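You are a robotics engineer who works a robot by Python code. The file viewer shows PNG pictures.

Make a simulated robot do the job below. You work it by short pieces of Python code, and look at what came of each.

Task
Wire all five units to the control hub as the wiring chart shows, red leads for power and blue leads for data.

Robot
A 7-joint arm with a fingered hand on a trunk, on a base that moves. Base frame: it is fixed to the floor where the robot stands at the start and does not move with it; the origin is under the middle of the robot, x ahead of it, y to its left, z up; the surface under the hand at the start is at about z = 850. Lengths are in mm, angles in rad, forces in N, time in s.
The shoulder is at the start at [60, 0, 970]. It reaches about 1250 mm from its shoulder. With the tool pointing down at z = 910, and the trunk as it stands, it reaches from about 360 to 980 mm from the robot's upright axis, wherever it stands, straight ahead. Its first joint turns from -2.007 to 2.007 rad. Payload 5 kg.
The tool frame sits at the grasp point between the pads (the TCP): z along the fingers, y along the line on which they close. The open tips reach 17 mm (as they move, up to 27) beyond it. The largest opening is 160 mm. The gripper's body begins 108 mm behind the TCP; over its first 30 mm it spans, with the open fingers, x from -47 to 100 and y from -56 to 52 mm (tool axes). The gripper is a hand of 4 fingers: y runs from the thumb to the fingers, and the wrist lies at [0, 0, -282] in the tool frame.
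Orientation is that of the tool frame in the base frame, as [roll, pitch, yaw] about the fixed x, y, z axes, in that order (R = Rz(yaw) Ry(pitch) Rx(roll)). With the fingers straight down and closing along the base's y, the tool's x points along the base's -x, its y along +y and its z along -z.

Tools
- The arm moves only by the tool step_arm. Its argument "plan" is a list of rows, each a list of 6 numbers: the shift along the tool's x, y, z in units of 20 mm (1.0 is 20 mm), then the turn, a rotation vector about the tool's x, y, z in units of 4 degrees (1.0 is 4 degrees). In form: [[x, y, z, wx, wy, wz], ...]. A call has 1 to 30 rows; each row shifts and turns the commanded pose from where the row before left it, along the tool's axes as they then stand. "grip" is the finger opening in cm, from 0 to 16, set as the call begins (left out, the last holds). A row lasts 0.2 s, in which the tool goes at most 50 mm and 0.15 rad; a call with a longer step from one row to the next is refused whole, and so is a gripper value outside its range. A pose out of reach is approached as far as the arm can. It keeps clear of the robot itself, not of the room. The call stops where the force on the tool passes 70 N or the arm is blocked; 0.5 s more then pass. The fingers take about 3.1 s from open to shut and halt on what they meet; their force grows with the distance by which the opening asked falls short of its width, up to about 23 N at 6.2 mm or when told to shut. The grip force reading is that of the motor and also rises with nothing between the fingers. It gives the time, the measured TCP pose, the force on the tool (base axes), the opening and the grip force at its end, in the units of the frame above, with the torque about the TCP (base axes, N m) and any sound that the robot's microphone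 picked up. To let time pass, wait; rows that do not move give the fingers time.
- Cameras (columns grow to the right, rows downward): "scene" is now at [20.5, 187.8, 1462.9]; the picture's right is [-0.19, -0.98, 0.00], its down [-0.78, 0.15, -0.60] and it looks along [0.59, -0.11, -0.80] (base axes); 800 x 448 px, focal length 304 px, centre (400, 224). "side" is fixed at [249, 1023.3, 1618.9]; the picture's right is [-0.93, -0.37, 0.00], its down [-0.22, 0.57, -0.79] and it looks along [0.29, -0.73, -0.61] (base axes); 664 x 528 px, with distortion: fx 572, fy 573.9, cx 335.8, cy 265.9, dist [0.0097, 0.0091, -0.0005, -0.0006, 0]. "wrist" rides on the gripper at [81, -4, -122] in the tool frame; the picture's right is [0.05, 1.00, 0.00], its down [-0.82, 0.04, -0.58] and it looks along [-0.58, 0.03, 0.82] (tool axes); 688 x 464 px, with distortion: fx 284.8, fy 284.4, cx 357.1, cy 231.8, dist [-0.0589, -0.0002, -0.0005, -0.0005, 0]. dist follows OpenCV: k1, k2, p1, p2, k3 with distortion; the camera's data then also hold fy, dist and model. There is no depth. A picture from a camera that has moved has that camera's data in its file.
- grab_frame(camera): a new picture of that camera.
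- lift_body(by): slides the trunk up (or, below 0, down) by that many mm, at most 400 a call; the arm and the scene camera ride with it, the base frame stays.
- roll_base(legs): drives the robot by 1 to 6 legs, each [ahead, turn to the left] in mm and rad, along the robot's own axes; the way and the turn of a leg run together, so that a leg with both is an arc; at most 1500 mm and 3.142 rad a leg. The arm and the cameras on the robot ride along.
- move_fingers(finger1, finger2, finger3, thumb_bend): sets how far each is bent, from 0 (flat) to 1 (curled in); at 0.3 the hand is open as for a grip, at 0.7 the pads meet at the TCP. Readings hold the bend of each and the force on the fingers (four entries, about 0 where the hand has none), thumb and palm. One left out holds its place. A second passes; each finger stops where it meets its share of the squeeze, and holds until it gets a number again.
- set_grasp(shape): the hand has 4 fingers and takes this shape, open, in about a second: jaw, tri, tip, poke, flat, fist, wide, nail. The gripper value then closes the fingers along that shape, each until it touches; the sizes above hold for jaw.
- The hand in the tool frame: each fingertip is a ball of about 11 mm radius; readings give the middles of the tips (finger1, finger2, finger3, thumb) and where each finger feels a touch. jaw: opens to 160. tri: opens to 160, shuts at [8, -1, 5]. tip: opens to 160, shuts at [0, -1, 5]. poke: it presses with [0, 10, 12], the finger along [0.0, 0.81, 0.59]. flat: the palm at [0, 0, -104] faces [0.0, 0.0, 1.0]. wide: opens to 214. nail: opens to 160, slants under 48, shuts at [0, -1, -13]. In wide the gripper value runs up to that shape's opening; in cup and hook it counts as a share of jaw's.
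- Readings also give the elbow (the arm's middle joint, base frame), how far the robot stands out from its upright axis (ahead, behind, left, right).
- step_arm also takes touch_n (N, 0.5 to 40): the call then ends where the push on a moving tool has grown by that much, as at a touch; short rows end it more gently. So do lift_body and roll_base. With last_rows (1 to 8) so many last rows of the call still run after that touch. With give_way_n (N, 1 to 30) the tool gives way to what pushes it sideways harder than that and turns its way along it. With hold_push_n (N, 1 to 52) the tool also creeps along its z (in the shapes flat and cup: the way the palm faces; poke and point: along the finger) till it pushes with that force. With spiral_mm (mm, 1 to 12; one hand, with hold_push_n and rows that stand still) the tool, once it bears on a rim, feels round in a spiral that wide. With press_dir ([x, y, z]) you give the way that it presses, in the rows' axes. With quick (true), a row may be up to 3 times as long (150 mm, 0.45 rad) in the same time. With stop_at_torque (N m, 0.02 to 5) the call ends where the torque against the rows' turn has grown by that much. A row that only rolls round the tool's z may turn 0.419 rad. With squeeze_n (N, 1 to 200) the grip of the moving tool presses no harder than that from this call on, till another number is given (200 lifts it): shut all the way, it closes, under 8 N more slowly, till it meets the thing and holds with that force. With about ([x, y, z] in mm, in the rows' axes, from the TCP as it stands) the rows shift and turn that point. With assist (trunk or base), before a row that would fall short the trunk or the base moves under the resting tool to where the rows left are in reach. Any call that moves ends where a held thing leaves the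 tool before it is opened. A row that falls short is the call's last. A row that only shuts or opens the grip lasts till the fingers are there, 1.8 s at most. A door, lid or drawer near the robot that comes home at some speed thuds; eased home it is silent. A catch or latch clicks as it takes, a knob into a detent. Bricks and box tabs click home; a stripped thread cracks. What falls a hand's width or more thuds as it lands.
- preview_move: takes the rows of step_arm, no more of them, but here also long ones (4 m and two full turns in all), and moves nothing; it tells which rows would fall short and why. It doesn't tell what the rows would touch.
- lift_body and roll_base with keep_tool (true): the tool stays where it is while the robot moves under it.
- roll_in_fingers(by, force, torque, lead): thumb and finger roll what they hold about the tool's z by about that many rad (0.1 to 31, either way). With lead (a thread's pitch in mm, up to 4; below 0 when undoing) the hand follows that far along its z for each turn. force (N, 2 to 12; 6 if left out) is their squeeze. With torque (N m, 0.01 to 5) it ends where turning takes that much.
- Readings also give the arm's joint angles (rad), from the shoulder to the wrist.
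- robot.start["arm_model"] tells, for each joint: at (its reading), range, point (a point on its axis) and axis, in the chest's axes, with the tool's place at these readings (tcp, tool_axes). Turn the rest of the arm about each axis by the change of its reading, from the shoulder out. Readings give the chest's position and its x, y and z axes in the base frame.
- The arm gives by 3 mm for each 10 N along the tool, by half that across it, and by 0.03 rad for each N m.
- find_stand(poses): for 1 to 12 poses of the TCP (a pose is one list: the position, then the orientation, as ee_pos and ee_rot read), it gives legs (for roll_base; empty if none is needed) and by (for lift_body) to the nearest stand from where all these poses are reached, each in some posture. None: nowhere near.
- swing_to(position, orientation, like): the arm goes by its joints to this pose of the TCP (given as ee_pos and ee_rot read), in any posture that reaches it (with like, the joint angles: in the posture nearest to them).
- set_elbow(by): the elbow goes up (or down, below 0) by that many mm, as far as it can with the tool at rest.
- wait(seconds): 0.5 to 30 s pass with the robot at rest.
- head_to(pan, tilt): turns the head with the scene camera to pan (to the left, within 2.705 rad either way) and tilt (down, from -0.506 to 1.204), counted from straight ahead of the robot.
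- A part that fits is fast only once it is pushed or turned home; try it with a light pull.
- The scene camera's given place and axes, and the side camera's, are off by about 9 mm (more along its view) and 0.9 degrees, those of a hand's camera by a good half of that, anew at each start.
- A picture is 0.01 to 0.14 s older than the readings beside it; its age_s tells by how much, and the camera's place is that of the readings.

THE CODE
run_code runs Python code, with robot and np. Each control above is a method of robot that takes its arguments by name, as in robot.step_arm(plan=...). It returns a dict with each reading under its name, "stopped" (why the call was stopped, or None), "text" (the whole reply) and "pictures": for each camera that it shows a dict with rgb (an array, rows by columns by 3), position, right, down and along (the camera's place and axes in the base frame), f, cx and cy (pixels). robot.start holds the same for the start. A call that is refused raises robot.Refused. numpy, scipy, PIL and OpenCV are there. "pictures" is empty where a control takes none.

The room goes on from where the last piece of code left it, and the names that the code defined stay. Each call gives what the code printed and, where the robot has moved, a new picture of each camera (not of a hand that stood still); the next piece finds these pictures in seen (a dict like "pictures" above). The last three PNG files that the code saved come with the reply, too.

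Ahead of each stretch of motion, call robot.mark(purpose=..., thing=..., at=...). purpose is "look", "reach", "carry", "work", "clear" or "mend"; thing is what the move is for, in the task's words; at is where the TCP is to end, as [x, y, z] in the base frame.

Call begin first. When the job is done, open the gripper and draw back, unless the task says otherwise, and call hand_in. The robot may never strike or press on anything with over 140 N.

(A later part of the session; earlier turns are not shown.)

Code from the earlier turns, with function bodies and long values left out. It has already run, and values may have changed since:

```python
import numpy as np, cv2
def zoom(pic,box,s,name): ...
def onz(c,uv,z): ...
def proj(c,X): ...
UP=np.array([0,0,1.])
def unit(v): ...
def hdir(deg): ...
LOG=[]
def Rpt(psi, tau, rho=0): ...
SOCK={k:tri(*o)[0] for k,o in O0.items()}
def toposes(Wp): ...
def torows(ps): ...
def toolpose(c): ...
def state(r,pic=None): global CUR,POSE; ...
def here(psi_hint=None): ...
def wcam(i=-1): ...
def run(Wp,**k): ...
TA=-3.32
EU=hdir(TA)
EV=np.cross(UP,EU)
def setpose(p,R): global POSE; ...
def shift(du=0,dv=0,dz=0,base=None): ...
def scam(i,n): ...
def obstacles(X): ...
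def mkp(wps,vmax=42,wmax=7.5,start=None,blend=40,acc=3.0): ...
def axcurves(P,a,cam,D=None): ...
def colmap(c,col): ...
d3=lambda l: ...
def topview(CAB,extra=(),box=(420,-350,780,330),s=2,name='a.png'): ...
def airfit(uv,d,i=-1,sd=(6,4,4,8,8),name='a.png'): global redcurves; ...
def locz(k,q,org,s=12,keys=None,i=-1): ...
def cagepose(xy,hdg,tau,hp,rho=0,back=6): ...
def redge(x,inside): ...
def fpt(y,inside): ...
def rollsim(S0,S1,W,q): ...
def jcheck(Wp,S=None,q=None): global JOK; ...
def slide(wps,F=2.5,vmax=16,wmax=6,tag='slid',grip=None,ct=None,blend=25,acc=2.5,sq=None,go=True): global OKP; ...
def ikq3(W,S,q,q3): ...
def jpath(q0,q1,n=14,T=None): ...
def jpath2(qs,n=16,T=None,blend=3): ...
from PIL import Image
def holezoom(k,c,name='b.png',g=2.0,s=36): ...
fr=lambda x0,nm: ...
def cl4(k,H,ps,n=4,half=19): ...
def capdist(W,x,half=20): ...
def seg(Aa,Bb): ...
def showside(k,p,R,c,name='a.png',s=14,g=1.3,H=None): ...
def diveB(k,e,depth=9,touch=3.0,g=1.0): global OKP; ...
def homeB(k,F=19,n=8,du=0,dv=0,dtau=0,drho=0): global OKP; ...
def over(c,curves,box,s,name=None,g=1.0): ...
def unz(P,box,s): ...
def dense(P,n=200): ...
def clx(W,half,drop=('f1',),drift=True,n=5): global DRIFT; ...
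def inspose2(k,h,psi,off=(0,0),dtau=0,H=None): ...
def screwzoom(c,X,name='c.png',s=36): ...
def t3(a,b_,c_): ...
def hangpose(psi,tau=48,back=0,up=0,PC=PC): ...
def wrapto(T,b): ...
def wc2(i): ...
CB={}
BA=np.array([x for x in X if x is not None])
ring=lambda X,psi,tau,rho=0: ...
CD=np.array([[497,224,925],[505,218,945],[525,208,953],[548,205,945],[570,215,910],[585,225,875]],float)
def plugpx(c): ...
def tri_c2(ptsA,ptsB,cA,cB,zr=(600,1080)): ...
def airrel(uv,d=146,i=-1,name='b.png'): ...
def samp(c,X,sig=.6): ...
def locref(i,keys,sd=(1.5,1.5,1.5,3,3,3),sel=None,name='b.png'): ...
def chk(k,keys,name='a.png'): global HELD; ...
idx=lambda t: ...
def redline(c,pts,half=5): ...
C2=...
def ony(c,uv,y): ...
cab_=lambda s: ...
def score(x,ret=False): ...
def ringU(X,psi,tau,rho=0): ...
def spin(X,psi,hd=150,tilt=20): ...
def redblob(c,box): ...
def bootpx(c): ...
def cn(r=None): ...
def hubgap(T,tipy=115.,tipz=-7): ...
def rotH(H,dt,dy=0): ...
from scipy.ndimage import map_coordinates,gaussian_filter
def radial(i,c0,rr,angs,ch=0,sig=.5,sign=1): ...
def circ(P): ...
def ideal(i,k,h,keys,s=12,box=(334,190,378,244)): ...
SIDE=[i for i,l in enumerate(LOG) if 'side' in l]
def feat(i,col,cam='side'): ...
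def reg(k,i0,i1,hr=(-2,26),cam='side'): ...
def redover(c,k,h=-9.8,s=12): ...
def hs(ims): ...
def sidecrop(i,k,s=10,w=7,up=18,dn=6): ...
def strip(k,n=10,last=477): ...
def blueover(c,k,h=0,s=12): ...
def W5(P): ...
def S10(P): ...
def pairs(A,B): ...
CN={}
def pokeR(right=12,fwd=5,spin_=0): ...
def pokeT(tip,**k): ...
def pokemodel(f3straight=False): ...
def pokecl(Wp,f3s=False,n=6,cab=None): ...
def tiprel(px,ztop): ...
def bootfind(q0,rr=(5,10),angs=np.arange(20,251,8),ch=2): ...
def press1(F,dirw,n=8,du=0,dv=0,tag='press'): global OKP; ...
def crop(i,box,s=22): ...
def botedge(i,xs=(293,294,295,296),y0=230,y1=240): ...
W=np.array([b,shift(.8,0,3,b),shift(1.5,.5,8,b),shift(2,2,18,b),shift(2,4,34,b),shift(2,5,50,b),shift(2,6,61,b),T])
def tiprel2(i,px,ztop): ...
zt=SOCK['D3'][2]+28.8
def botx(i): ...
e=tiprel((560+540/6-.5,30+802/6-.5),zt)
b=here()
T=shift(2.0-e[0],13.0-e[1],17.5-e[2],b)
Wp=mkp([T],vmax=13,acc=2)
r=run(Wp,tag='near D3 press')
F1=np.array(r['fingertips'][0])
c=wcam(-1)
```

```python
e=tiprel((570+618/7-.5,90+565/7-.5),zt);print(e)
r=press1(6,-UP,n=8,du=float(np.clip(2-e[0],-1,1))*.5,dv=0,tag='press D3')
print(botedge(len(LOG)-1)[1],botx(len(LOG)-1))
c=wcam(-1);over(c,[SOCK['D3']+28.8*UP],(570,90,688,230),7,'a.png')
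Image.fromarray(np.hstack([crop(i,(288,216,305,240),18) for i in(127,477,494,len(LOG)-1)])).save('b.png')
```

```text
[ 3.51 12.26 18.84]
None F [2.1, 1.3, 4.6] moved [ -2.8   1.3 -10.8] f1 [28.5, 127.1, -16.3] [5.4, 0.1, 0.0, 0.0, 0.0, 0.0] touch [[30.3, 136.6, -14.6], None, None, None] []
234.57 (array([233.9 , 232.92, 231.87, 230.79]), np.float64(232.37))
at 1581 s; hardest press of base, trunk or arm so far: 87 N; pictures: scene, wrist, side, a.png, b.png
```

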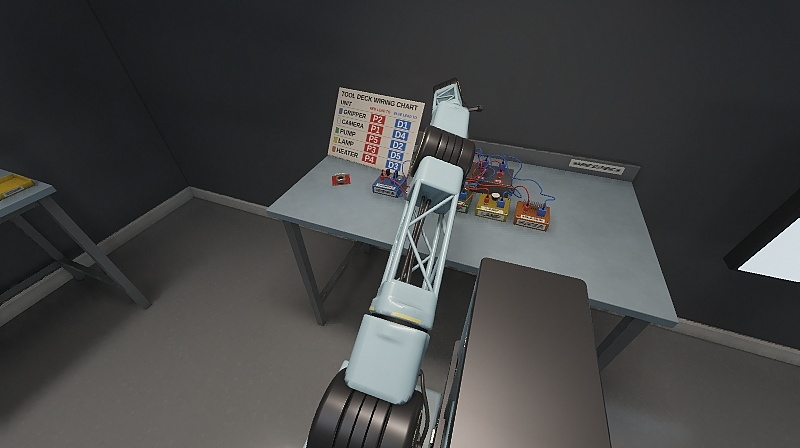

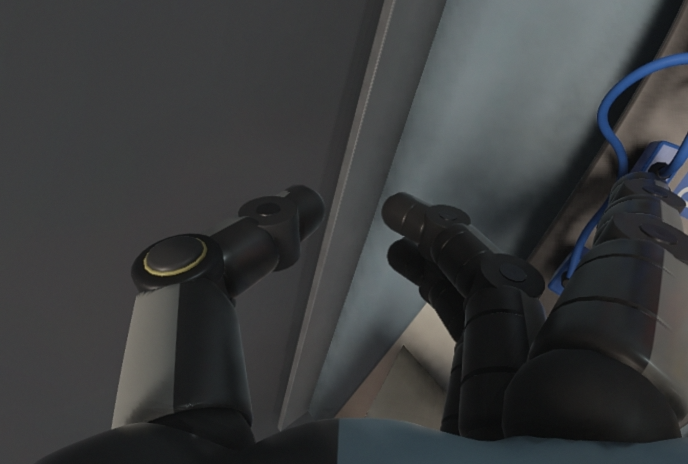

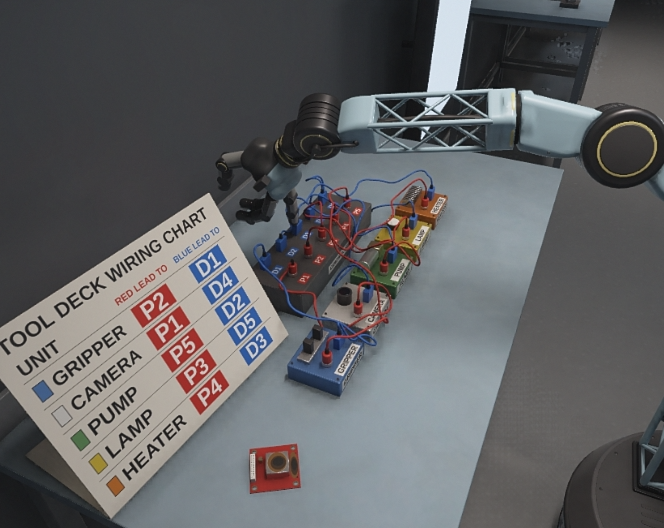

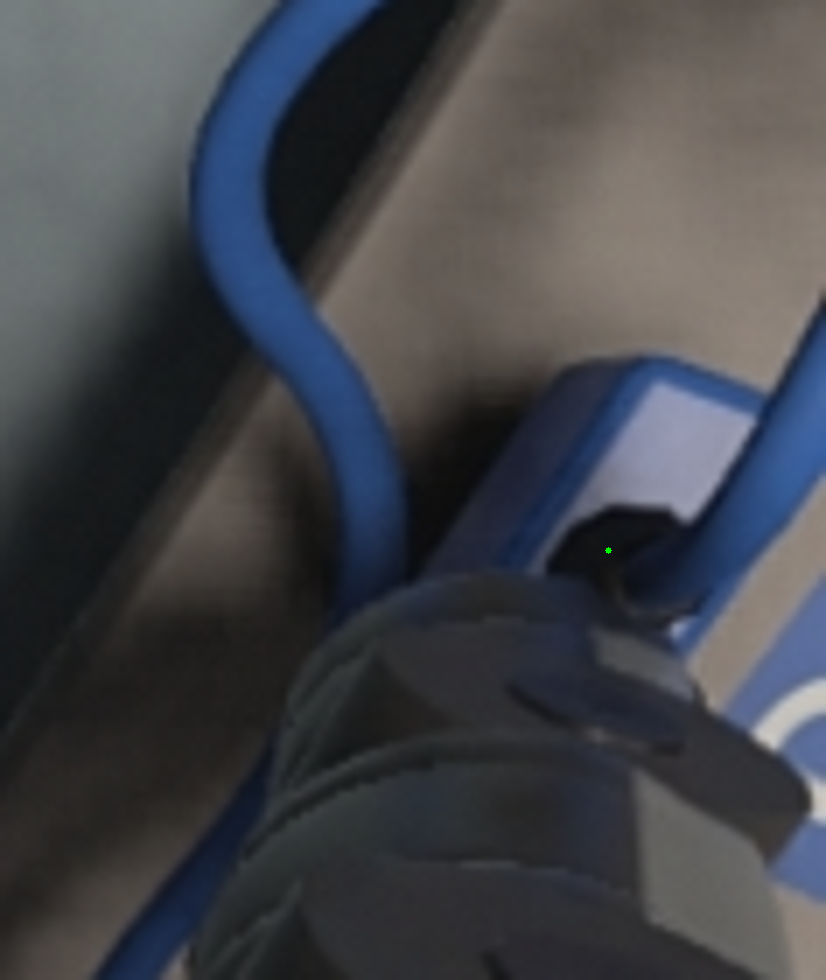

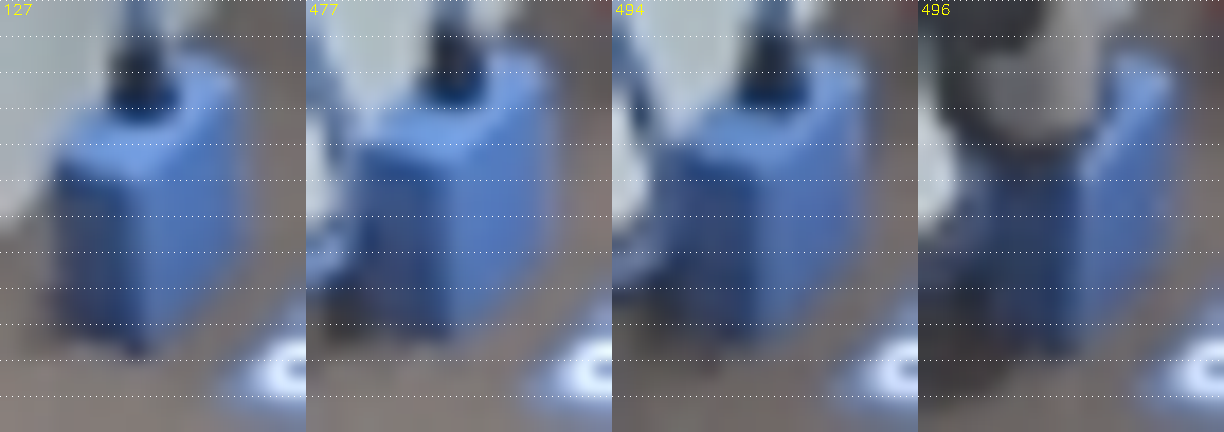

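```python
print(tiprel2(len(LOG)-1,(570+625/7-.5,90+570/7-.5),zt))
r=press1(12,-UP+.2*EU-.1*EV,n=8,du=3.0,dv=-1.5,tag='press D3')
print(botedge(len(LOG)-1)[1],botx(len(LOG)-1))
c=wcam(-1);over(c,[SOCK['D3']+28.8*UP],(570,90,688,230),7,'a.png')
Image.fromarray(np.hstack([crop(i,(288,216,305,240),18) for i in(127,477,496,len(LOG)-1)])).save('b.png')
```

```text
[array([ 1.9, 13.6,  7.9]), array([-3.2,  9.7,  0.5])]
None F [2.2, 4.8, 11.7] moved [ 3.3 -0.6 -1.2] f1 [28.5, 127.1, -16.3] [12.7, 0.0, 0.0, 0.1, 0.1, 0.1] touch [[29.1, 136.8, -14.9], None, None, None] []
234.49 (array([234.12, 233.1 , 232.05, 230.9 ]), np.float64(232.54))
at 1583 s; hardest press of base, trunk or arm so far: 87 N; pictures: scene, wrist, side, a.png, b.png
```

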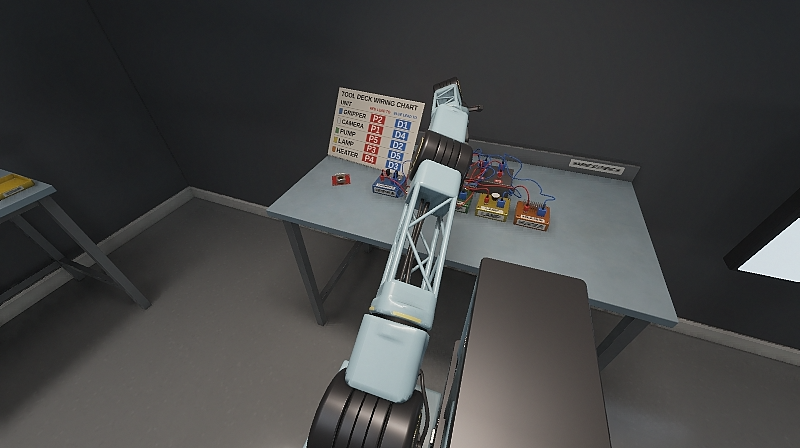

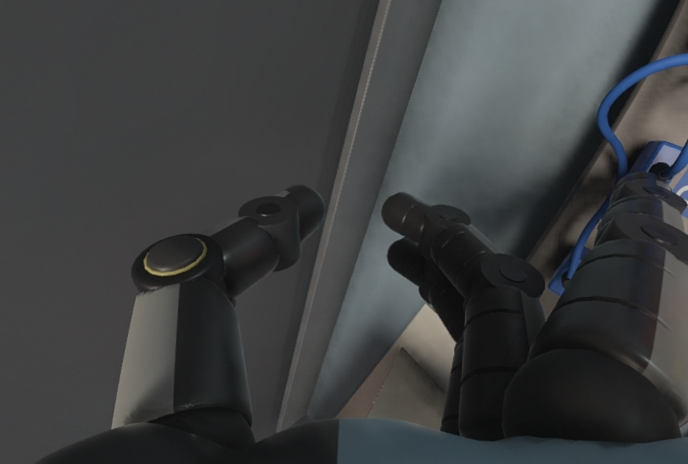

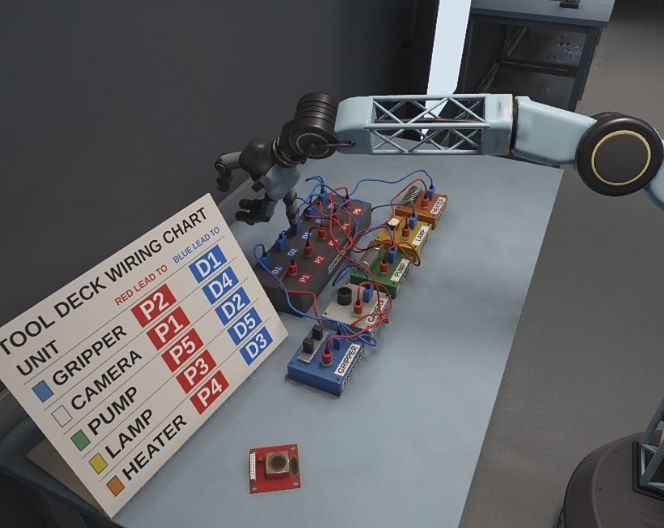

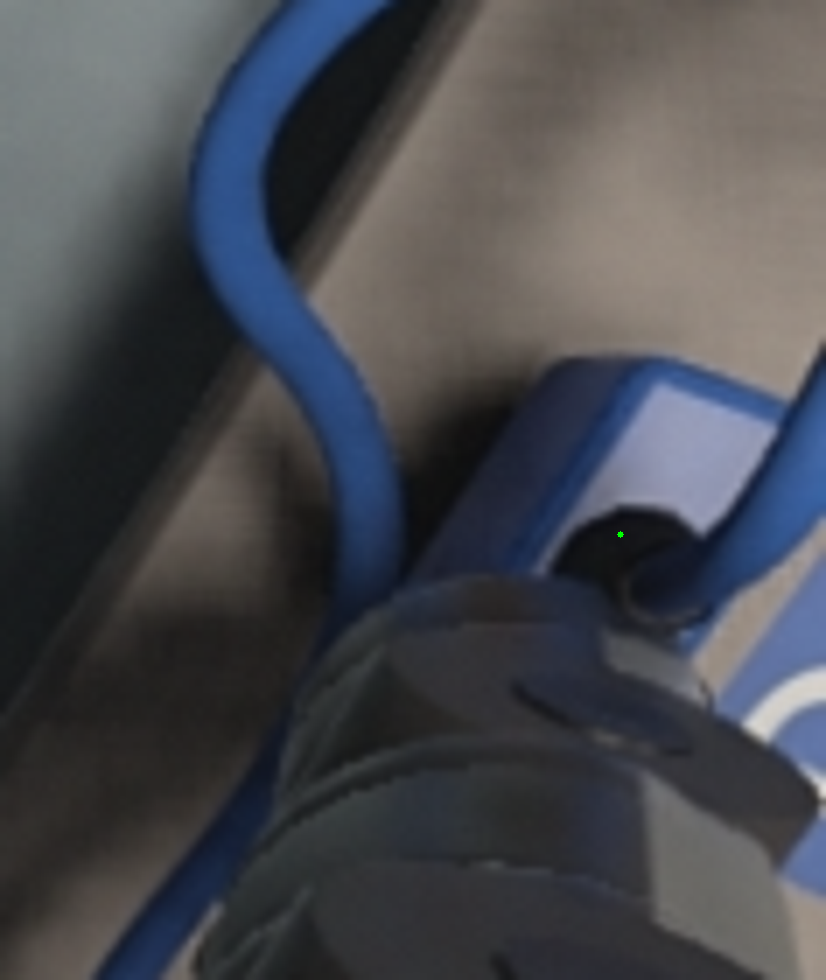

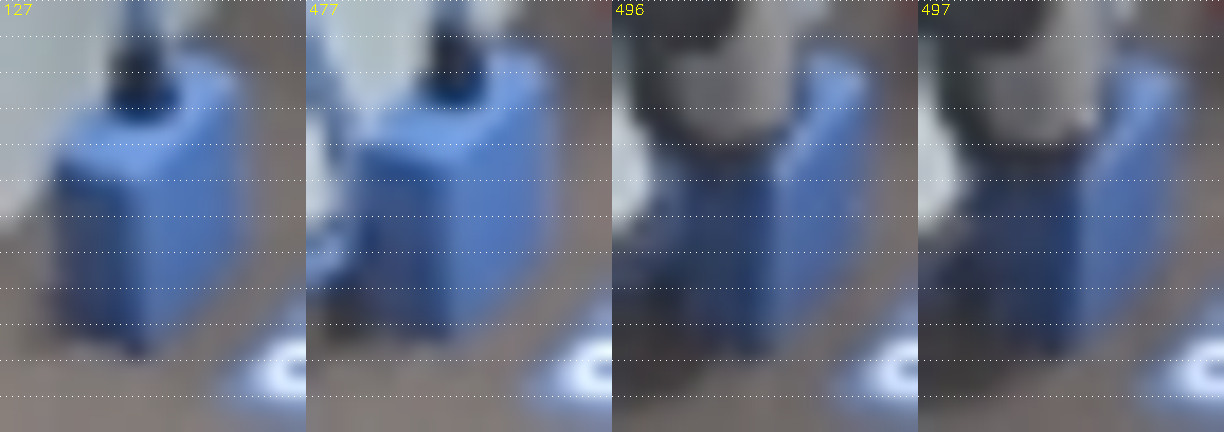

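```python
r=press1(13,-UP+.15*EU-.1*EV,n=8,du=5.0,dv=0,tag='press D3')
def topx(i):
    a=LOG[i]['side']['rgb'].astype(float)+4;f=(a[...,2]-a[...,0])/a.sum(2);o=[]
    for y in (221,222,223):
        v=f[y,299:305];hi=v[:1].mean();lo=v[-2:].mean();o.append(298.5+np.clip((v-lo)/(hi-lo),0,1).sum())
    return round(np.mean(o),2)
for i in (127,224,477,494,496,497,len(LOG)-1): print(i,botedge(i)[1],botx(i),topx(i))
c=wcam(-1);over(c,[SOCK['D3']+28.8*UP],(570,90,688,230),7,'a.png')
Image.fromarray(np.hstack([crop(i,(288,216,305,240),18) for i in(127,477,497,len(LOG)-1)])).save('b.png')
```

```text
None F [-1.0, 3.6, 12.2] moved [ 2.6  0.2 -4.2] f1 [29.7, 123.5, -14.7] [14.4, 0.0, 0.1, 0.0, 0.0, 0.1] touch [[29.0, 134.8, -13.5], None, None, None] []
127 234.69 (array([233.81, 232.88, 231.78, 230.94]), np.float64(232.35)) 301.09
224 234.67 (array([234.05, 232.92, 231.87, 230.83]), np.float64(232.42)) 301.98
477 234.12 (array([233.47, 232.49, 231.54, 230.74]), np.float64(232.06)) 301.28
494 234.24 (array([233.8 , 232.77, 231.6 , 230.69]), np.float64(232.21)) 301.84
496 234.57 (array([233.9 , 232.92, 231.87, 230.79]), np.float64(232.37)) 302.12
497 234.49 (array([234.12, 233.1 , 232.05, 230.9 ]), np.float64(232.54)) 302.25
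498 234.62 (array([233.89, 232.79, 231.86, 230.87]), np.float64(232.35)) 301.04
at 1585 s; hardest press of base, trunk or arm so far: 87 N; pictures: scene, wrist, side, a.png, b.png
```

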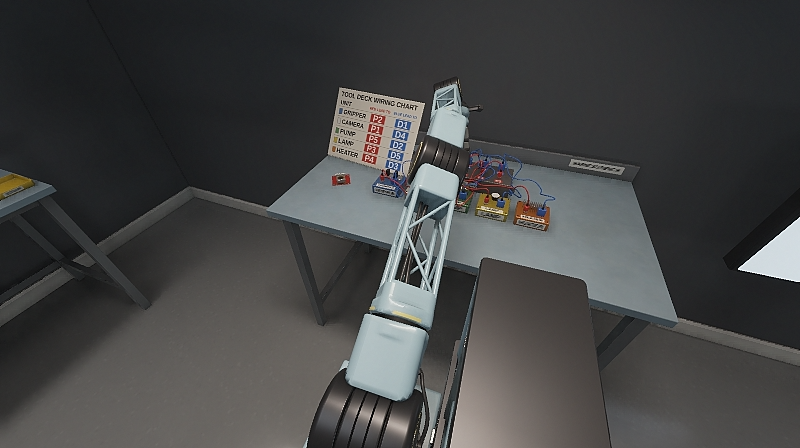

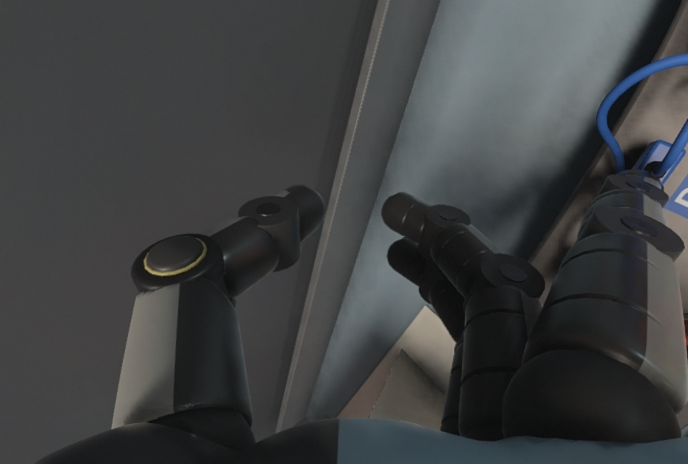

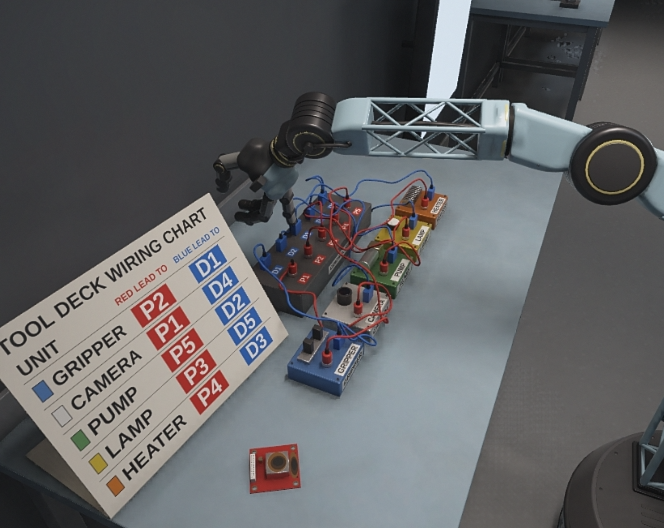

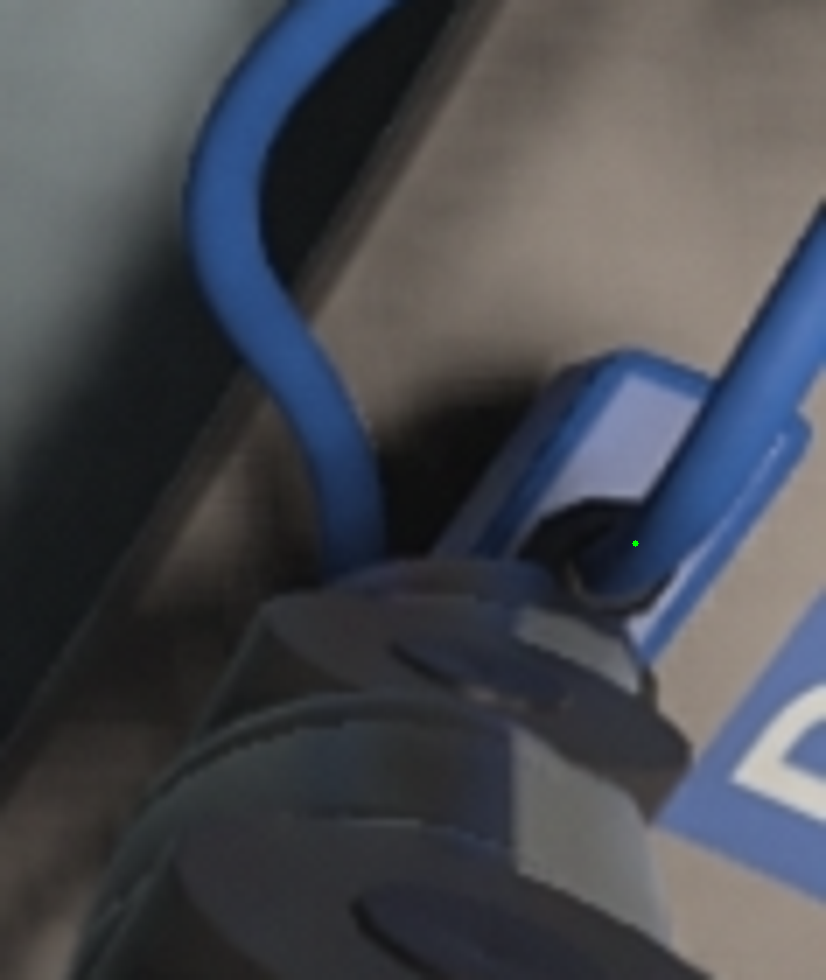

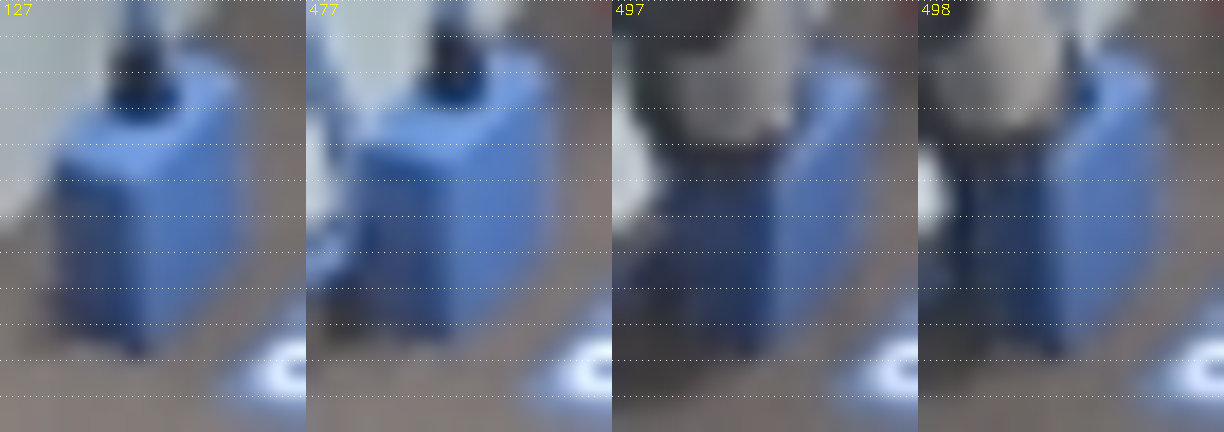

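```python
b=here();T=shift(-4,5,70,b)
robot.mark(purpose='clear',thing="heater's blue lead",at=T[:3].round().tolist())
W=np.array([b,shift(-1.2,.3,3,b),shift(-2.6,.8,7,b),shift(-3.6,1.5,12,b),shift(-4,3,22,b),shift(-4,4,38,b),shift(-4,5,54,b),shift(-4,5,65,b),T]);OKP=True
r=run(W,tag='clear D3 press');print(r['fingertips'][0])
for i in (127,224,477,494,498,len(LOG)-1): print(i,botedge(i)[1],botx(i),topx(i))
Image.fromarray(np.hstack([crop(i,(288,216,305,240),18) for i in(127,477,494,len(LOG)-1)])).save('a.png')
Image.fromarray(np.hstack([crop(i,(302,200,319,224),18) for i in(116,169,253,len(LOG)-1)])).save('b.png')
```

```text
t 1586.9 stop None pos [ 805.9  165.2 1077.6] psi/tau/roll [103.7  17.2 -44.6] F [-0.4 -0.3  0.5] open 144.1 gf 0.2
  bend [0.0, 0.63, 0.6, 0.62] ff [0.0, 0.1, 0.0, 0.0, 0.0, 0.0] tips [-0.3, 23.7, 7.5] [-0.3, -29.2, 4.1] q [ 1.56  1.13  0.41  0.46  2.43 -0.83  0.19]
  miss [ 2.52 -2.08 -8.95  0.8   0.17 -2.14] []
[30.3, 126.2, -16.1]
127 234.69 (array([233.81, 232.88, 231.78, 230.94]), np.float64(232.35)) 301.09
224 234.67 (array([234.05, 232.92, 231.87, 230.83]), np.float64(232.42)) 301.98
477 234.12 (array([233.47, 232.49, 231.54, 230.74]), np.float64(232.06)) 301.28
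494 234.24 (array([233.8 , 232.77, 231.6 , 230.69]), np.float64(232.21)) 301.84
498 234.62 (array([233.89, 232.79, 231.86, 230.87]), np.float64(232.35)) 301.04
499 234.51 (array([233.77, 232.82, 231.69, 230.81]), np.float64(232.27)) 301.17
at 1587 s; hardest press of base, trunk or arm so far: 87 N; pictures: scene, wrist, side, a.png, b.png
```

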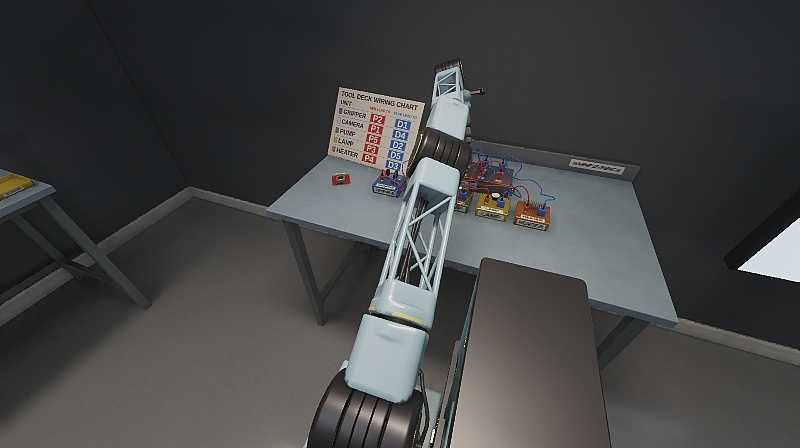

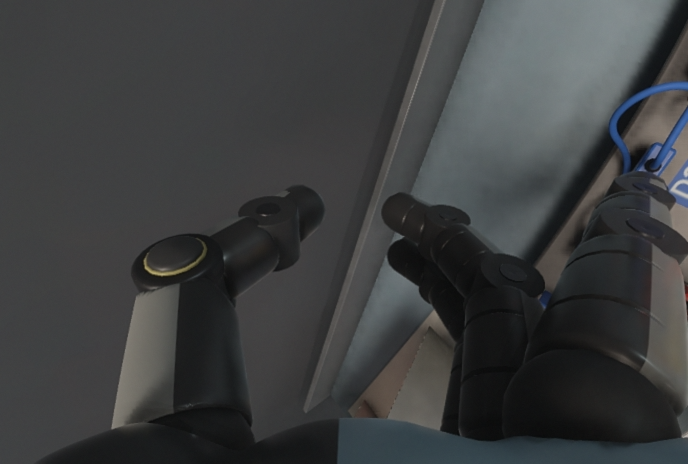

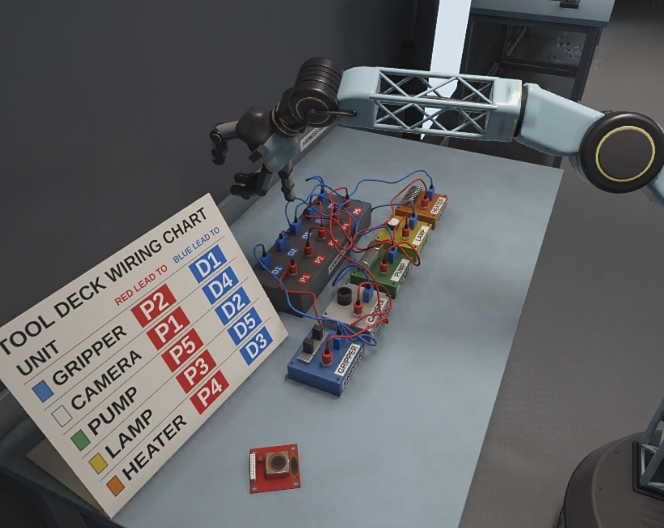

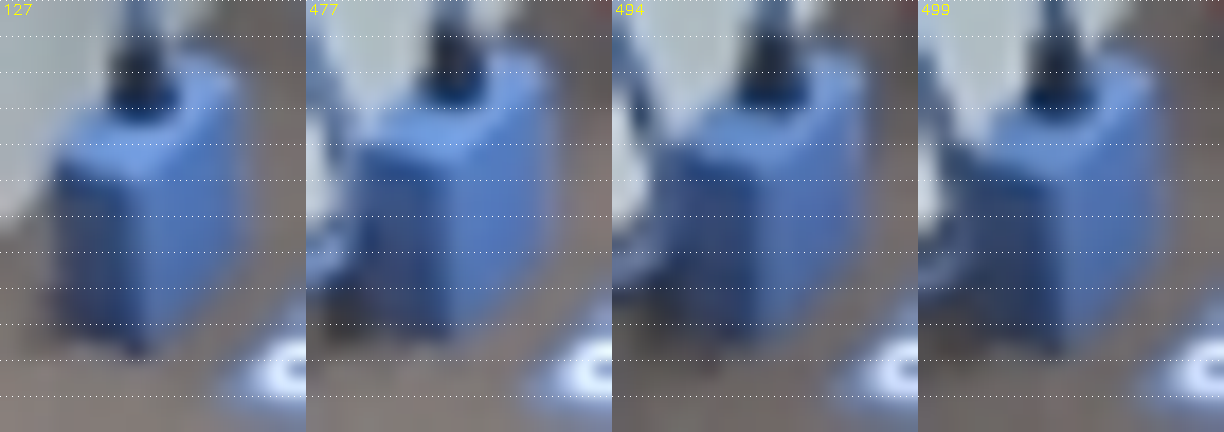

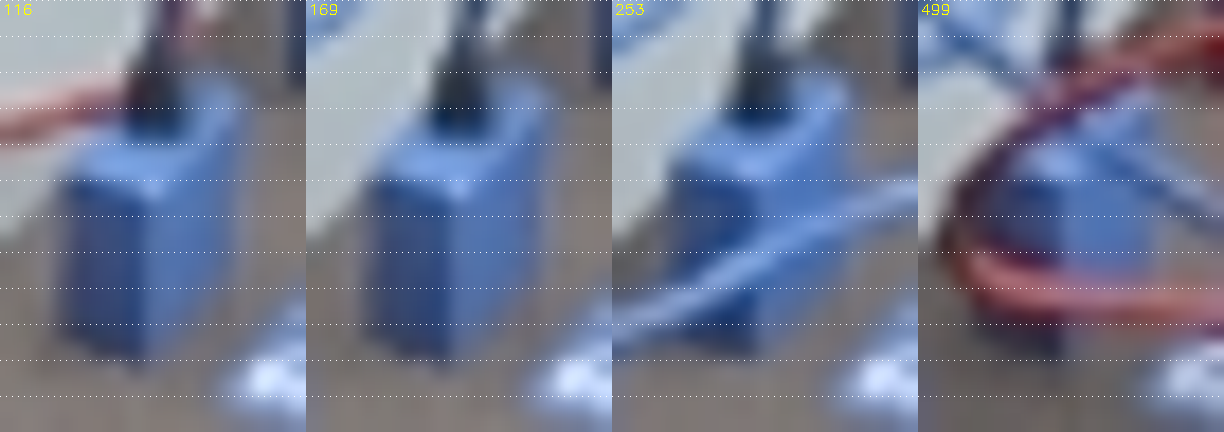

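```python
def lineshift(i0,i1,X,half=5.5):
    S_=scam(i0,'side');q=proj(S_,X);up=proj(S_,X+UP)-q;t=np.linspace(-half,half,23)
    def smp(i,d):
        a=LOG[i]['side']['rgb'].astype(float)+4;G=(q+(t+d)[:,None]*up).T[::-1];v=np.array([map_coordinates(a[...,ch],G,order=1) for ch in range(3)]).T
        return np.log(v)
    A=smp(i0,0);A0=A-A.mean(0);best=[]
    for d in np.arange(-3,4,.1):
        B=smp(i1,d);B0=B-B.mean(0);best.append((np.sqrt(((A0-B0)**2).mean())/(A0.std()+1e-3),d))
    return min(best)
def report(k,refs,nows):
    if 'D' in k:
        P={'botL':[SOCK[k]+13*EV+u*EU for u in(-3,0,3)],'botF':[SOCK[k]-6.3*EU+v*EV for v in(8,2,-4)],'topL':[SOCK[k]+13*EV+u*EU+27.8*UP for u in(-2,2)],'boot':[SOCK[k]+4*EV+27.8*UP],'topR':[SOCK[k]-13*EV-2*EU+27.8*UP]}
    else:
        d=unit((scam(-1,'side')['position']-SOCK[k])*[1,1,0]);n=np.cross(UP,d)
        P={'ring':[SOCK[k]+7.5*d+u*n+10*UP for u in(-2.5,0,2.5)],'top':[SOCK[k]+7.5*d+u*n+27.5*UP for u in(-2.5,2.5)],'boot':[SOCK[k]+4*d+28.5*UP]}
    o=[]
    for nm,Xs in P.items():
        L=sorted([lineshift(a,b_,X) for X in Xs for a in refs for b_ in nows]);L=L[:max(2,len(L)//2)];o.append('%s %.1f(%.2f)'%(nm,np.median([l[1] for l in L]),np.median([l[0] for l in L])))
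    print(k,' '.join(o))
NOW=[490,494,499]
for k,refs in {'D3':[127,222,224],'D4':[116,117,169],'D5':[74,75],'D2':[239,249],'D1':[272,291],'cD':[160,170],'gD':[285,312],'pD':[212],'lD':[49,167],'hD':[86,238],'gP':[379,391,399],'cP':[399,410],'pP':[310,371],'lP':[149,371],'hP':[278,298],'P3':[362,373],'P5':[306,323,342],'P4':[337],'P2':[439,454]}.items():
    report(k,[i for i in refs if 'side' in LOG[i]],NOW if k!='D3' else [499])
```

```text
D3 botL -0.0(0.17) botF -0.3(0.17) topL 0.4(0.10) boot 2.0(0.83) topR -0.1(0.21)
D4 botL -0.5(0.37) botF -3.0(0.77) topL -0.4(0.49) boot -0.6(0.43) topR -2.3(0.95)
D5 botL -0.5(0.62) botF 1.4(0.16) topL -0.1(0.11) boot 0.1(0.11) topR 0.9(0.30)
D2 botL 0.3(0.30) botF -1.7(0.34) topL 2.9(0.23) boot 2.4(1.12) topR -0.6(0.21)
D1 botL 0.4(0.21) botF -2.4(0.22) topL 0.0(0.52) boot 0.2(0.13) topR -0.9(0.16)
cD botL -0.2(0.21) botF 0.2(0.21) topL -0.6(0.37) boot -0.1(0.09) topR 1.9(0.69)
gD botL -0.1(0.04) botF -0.2(0.09) topL 0.4(0.56) boot 0.6(0.31) topR 3.9(1.24)
pD botL 0.0(0.14) botF 0.0(0.18) topL 0.0(0.11) boot -1.0(0.43) topR -0.9(0.56)
lD botL -0.1(0.06) botF 0.0(0.05) topL -0.1(0.04) boot 0.0(0.02) topR -0.3(0.09)
hD botL 0.1(0.22) botF 0.1(0.07) topL 0.0(0.05) boot 0.1(0.04) topR 0.1(0.11)
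gP ring 0.8(0.17) top 1.7(0.21) boot 1.8(0.17)
cP ring 1.0(0.19) top 0.1(0.12) boot 0.0(0.07)
pP ring 0.0(0.05) top -0.1(0.07) boot -0.1(0.08)
lP ring -0.1(0.04) top 0.0(0.05) boot 0.0(0.05)
hP ring 0.1(0.05) top 0.1(0.15) boot -0.2(0.09)
P3 ring 0.1(0.09) top -0.3(0.47) boot -1.1(0.81)
P5 ring 1.1(0.58) top -1.2(0.54) boot 0.1(0.29)
P4 ring -0.6(0.91) top 3.9(0.97) boot -2.2(1.16)
P2 ring 0.1(0.07) top -0.1(0.17) boot -0.2(0.12)
at 1587 s; hardest press of base, trunk or arm so far: 87 N; pictures: none, as the robot has not moved
```

```python
for i in [i for i in SIDE if 116<i<345][::7]:
    print(i,LOG[i]['tag'],end=' ');report('D4',[116,117],[i])
ims=[]
for i,keys in ((480,['P1','D3']),(482,['P1','D3']),(487,['P1','D1','D3'])):
    p_,R_,c_=locref2(i,keys,[3,0,0,0,0,0],name=None);ims.append(blueover(c_,'D4',s=9))
Image.fromarray(hs(ims)).save('a.png')
```

```text
117 hover D4 botL 0.0(0.00) botF 0.0(0.00) topL 0.0(0.00) boot 0.0(0.02) topR 0.0(0.02)
139 slid D4 botL 0.0(0.07) botF -0.2(0.08) topL 0.0(0.05) boot -0.9(0.43) topR -1.2(0.47)
148 clear lP D4 botL -0.1(0.06) botF -0.1(0.07) topL 0.0(0.06) boot -0.9(0.43) topR -1.3(0.41)
159 lifted D4 botL 0.0(0.07) botF -0.1(0.08) topL -0.1(0.07) boot -0.9(0.40) topR -1.1(0.46)
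170 wait D4 botL 0.0(0.05) botF 0.1(0.06) topL 0.0(0.05) boot -0.9(0.44) topR -1.3(0.36)
182  D4 botL 0.1(0.07) botF -0.4(0.06) topL 0.0(0.07) boot -0.9(0.46) topR -1.2(0.42)
192 square D4 botL -0.7(0.46) botF -1.9(0.23) topL 0.6(0.31) boot -2.1(0.60) topR -3.0(0.88)
199 unhook D4 botL 0.0(0.07) botF -0.3(0.14) topL -1.0(0.50) boot 3.9(1.14) topR -0.8(0.34)
209 laid D4 botL 0.1(0.10) botF 1.0(0.13) topL 0.6(0.43) boot 3.9(0.96) topR -1.2(0.31)
220 clear D3 D4 botL -3.0(0.96) botF 3.3(0.98) topL -3.0(0.31) boot -0.4(1.06) topR 3.9(1.06)
232 rolled D4 botL 0.3(0.12) botF 0.5(0.11) topL 1.2(0.15) boot 0.1(0.36) topR -1.0(0.45)
244 over rest D4 botL 0.2(0.20) botF 2.0(0.12) topL 1.1(0.14) boot 0.2(0.33) topR -0.6(0.60)
259 rolled D4 botL 3.9(0.87) botF 3.9(0.61) topL 1.1(0.15) boot 0.2(0.33) topR -0.7(0.55)
268 around plug D4 botL 0.3(0.15) botF 2.1(0.11) topL 1.1(0.14) boot 0.2(0.32) topR -0.7(0.54)
278 rolled D4 botL 0.3(0.20) botF 1.3(0.12) topL 1.0(0.14) boot 0.3(0.31) topR -0.6(0.64)
287 in pP D4 botL 0.3(0.20) botF 0.6(0.12) topL 1.0(0.15) boot 0.2(0.31) topR -0.6(0.64)
295 by hanging plug D4 botL 0.3(0.21) botF 1.8(0.13) topL 1.0(0.14) boot 0.2(0.32) topR -0.7(0.64)
305 clear P5 D4 botL -0.1(0.20) botF 3.4(0.23) topL 1.0(0.15) boot 0.2(0.32) topR -0.9(0.50)
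314 caged D4 botL 0.3(0.15) botF 1.6(0.20) topL 1.1(0.15) boot 0.2(0.32) topR -0.8(0.62)
321 edge D4 botL 0.2(0.18) botF 1.3(0.14) topL 1.0(0.15) boot 0.2(0.31) topR -0.7(0.59)
330 near P4 D4 botL 1.8(0.27) botF 3.1(0.52) topL 1.1(0.15) boot 0.1(0.33) topR -0.8(0.49)
341 slid D4 botL 0.2(0.09) botF 0.8(0.14) topL 1.2(0.16) boot 0.1(0.52) topR -0.4(0.98)
locref [ 3.31 -0.64 -1.43 -5.4  -0.97  0.91] rms 0.36
locref [ 3.46 -0.2  -0.93  0.17  0.06  0.45] rms 0.16
locref [ 3.17 -0.13 -0.58 -0.5   2.61  0.34] rms 0.18
at 1587 s; hardest press of base, trunk or arm so far: 87 N; pictures: a.png
```

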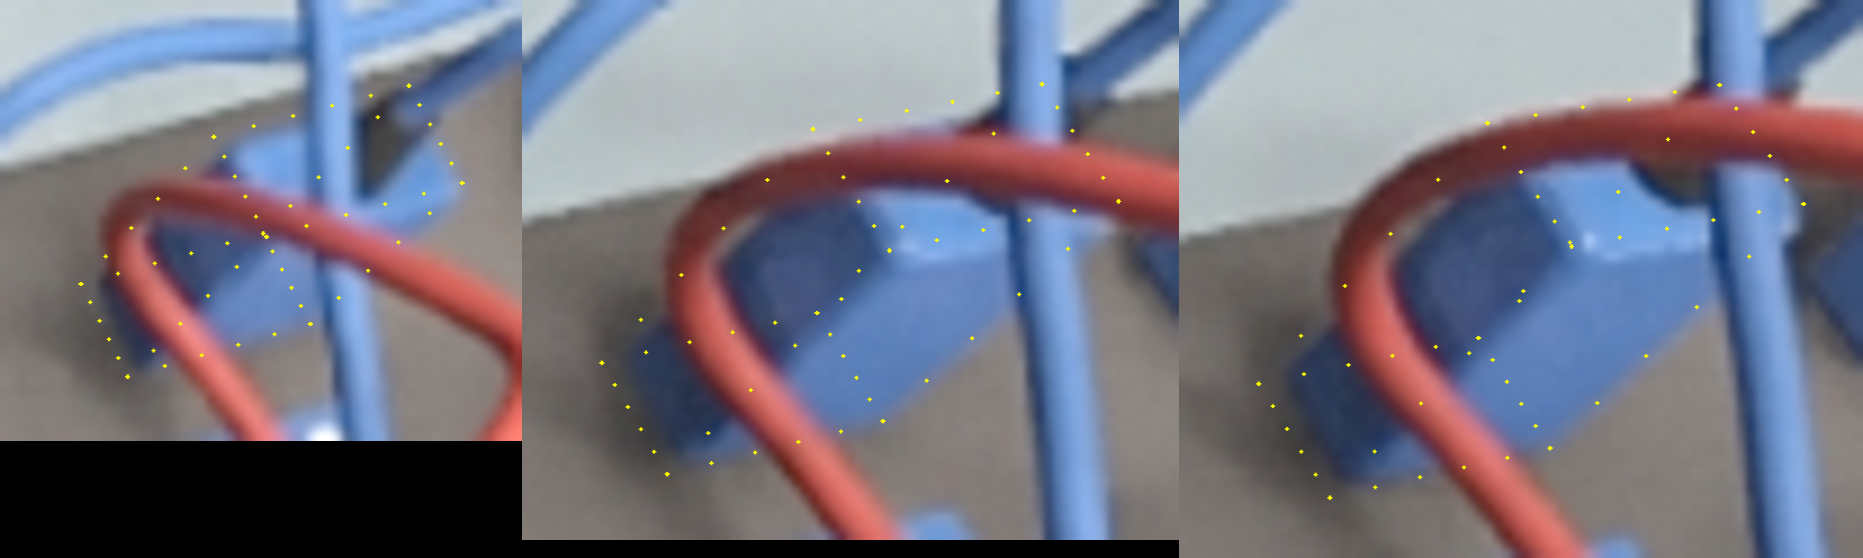

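```python
state(CUR);F1=np.array(CUR['fingertips'][0]);print(POSE[0]+POSE[1]@F1)
zg=SOCK['gP'][2]+28.6+1.2
for sp in (10,20,30):
    tip=SOCK['gP']+13*hdir(TA+90+sp*.5)+(29.8+11+8)*UP;Tg=pokeT(tip,spin_=sp,right=10,fwd=3);print(sp,Tg.round(1))
    b=here();Rg=Rpt(*Tg[3:])
    v1=b+[-45,15,28,0,0,0];v2=Tg+[10,-35,75,0,0,0]
    Wp=mkp([v1,v2,Tg+[0,0,25,0,0,0],Tg],blend=30);pokecl(Wp,n=6,cab={**{'c'+k:v for k,v in CN.items()},**CB,'C2':C2,'BA':BA,'CD':CD});jcheck(Wp);print(len(Wp))
Sd=scam(-1,'side');q=proj(Sd,SOCK['gP']).astype(int);print(q)
over(Sd,[C2,BA],(q[0]-45,q[1]-80,q[0]+75,q[1]+30),10,'a.png',g=1.4)
```

```text
[ 708.23  117.21 1005.7 ]
10 [ 602.4  476.6 1007.3 -253.4   14.5  -44. ]
[(1.6, 'cable C2', 'f1', 13), (11.4, 'plug gP', 'f1', 13), (18.1, 'feat g', 'f1', 13), (19.5, 'chart', 'f3', 5), (21.0, 'cable cP2', 'f1', 4), (34.3, 'cable cD2', 'f1', 0)]
q1 1.17..1.58 q2 0.72..1.13 q3 0.16..0.41 q4max 1.26 q5 2.17..2.43 |q6|min 0.59 q7 0.19..0.96 err 0.000 chest 0.01 end [ 1.17  0.78  0.16  1.26  2.17 -0.59  0.96] 
14
20 [ 592.4  492.9 1004.  -243.6   14.1  -42.2]
[(2.0, 'cable C2', 'f1', 14), (11.4, 'plug gP', 'f1', 14), (19.1, 'feat g', 'f1', 14), (21.3, 'chart', 'f3', 5), (22.0, 'cable cP2', 'f1', 4), (34.3, 'cable cD2', 'f1', 0)]
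q1 1.25..1.58 q2 0.71..1.13 q3 0.26..0.41 q4max 1.30 q5 2.23..2.43 |q6|min 0.51 q7 0.19..0.75 err 0.000 chest 0.00 end [ 1.25  0.76  0.26  1.3   2.23 -0.51  0.75] 
15
30 [ 579.6  507.3 1000.9 -234.1   13.4  -40.4]
[(2.4, 'cable C2', 'f1', 14), (11.5, 'plug gP', 'f1', 14), (20.2, 'feat g', 'f1', 14), (21.1, 'cable cP2', 'f1', 4), (21.6, 'chart', 'f3', 5), (34.3, 'cable cD2', 'f1', 0)]
q1 1.35..1.58 q2 0.72..1.13 q3 0.37..0.49 q4max 1.32 q5 2.30..2.43 |q6|min 0.47 q7 0.19..0.50 err 0.000 chest 0.01 end [ 1.35  0.76  0.39  1.32  2.3  -0.47  0.5 ] 
15
[326 364]
at 1587 s; hardest press of base, trunk or arm so far: 87 N; pictures: a.png
```

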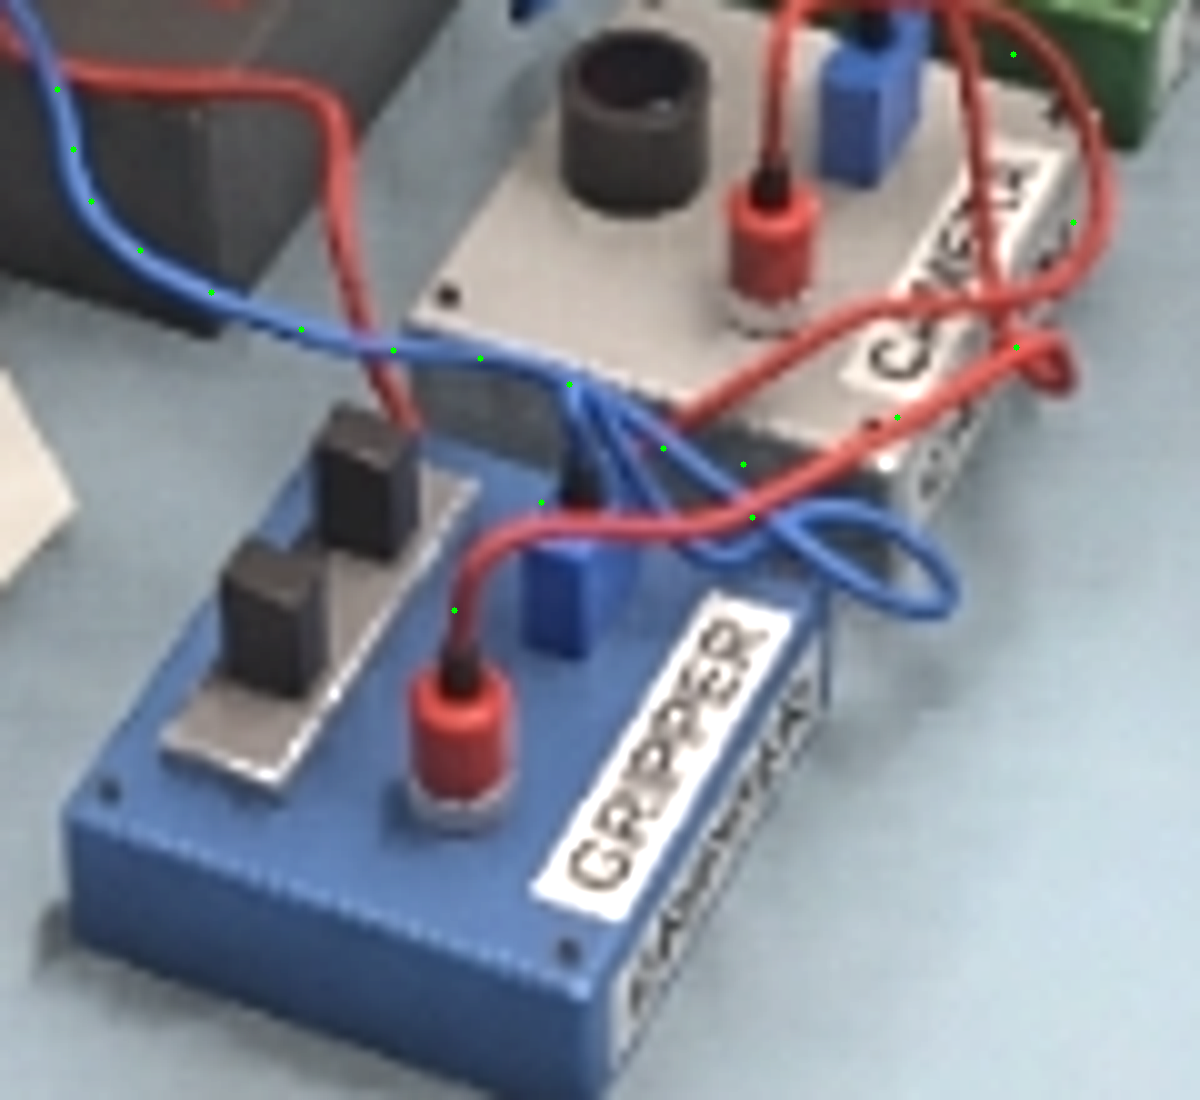

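```python
tip=SOCK['gP']+15*hdir(TA+95)+(29.8+11+13)*UP;Tg=pokeT(tip,spin_=15,right=10,fwd=3)
b=here();v1=b+[-60,0,30,0,0,0];v2=Tg+[0,-60,85,0,0,0]
Wp=mkp([v1,v2,Tg+[0,0,28,0,0,0],Tg],blend=30);pokecl(Wp,n=7,cab={**{'c'+k:v for k,v in CN.items()},**CB,'C2':C2,'BA':BA,'CD':CD});jcheck(Wp);print(len(Wp))
t=robot.preview_move(plan=torows(toposes(Wp)))['text'].split('\n')[0];print(t)
N_,Pn_,Rs_=pokemodel();cmin=min((obstacles(p_+Pn_@R_.T)['chart']-Rs_).min() for p_,R_ in toposes(Wp));print('chart',cmin)
if 'every row is in reach' in t and JOK and cmin>28:
    robot.mark(purpose='mend',thing="gripper's red lead in its unit socket",at=(Tg[:3]-[0,0,18]).round().tolist())
    OKP=True;r=run(Wp,tag='over gP');F1=np.array(r['fingertips'][0])
    c=wcam(-1);over(c,[SOCK['gP']+29.8*UP,POSE[0]+POSE[1]@F1],(570,90,688,230),7,'a.png',g=1.4)
    over(scam(-1,'side'),[SOCK['gP']+29.8*UP,POSE[0]+POSE[1]@F1],(300,315,352,375),16,'b.png',g=1.5)
```

```text
[(5.1, 'cable C2', 'f1', 14), (16.8, 'plug gP', 'f1', 14), (22.1, 'feat g', 'f1', 14), (23.5, 'cable cP2', 'f1', 5), (34.3, 'cable cD2', 'f1', 0), (35.0, 'cable cD3', 'f1', 0), (35.2, 'chart', 'thumb', 6)]
q1 1.21..1.61 q2 0.67..1.13 q3 0.21..0.41 q4max 1.28 q5 2.20..2.43 |q6|min 0.56 q7 0.19..0.85 err 0.000 chest 0.03 end [ 1.21  0.77  0.21  1.27  2.2  -0.56  0.85] 
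15
every row is in reach
chart 35.160490776433825
t 1590.2 stop None pos [ 597.4  485.5 1012.8] psi/tau/roll [111.7  14.5 -43. ] F [-0.7  0.8  0.5] open 144.5 gf 0.1
  bend [0.0, 0.63, 0.6, 0.62] ff [0.0, 0.0, 0.0, 0.0, 0.1, 0.0] tips [-0.3, 23.7, 7.5] [-0.3, -29.2, 4.1] q [ 1.21  0.76  0.21  1.27  2.2  -0.56  0.84]
  miss [ 0.47 -1.28  3.    0.29  0.23  0.03] []
at 1590 s; hardest press of base, trunk or arm so far: 87 N; pictures: scene, wrist, side, a.png, b.png
```

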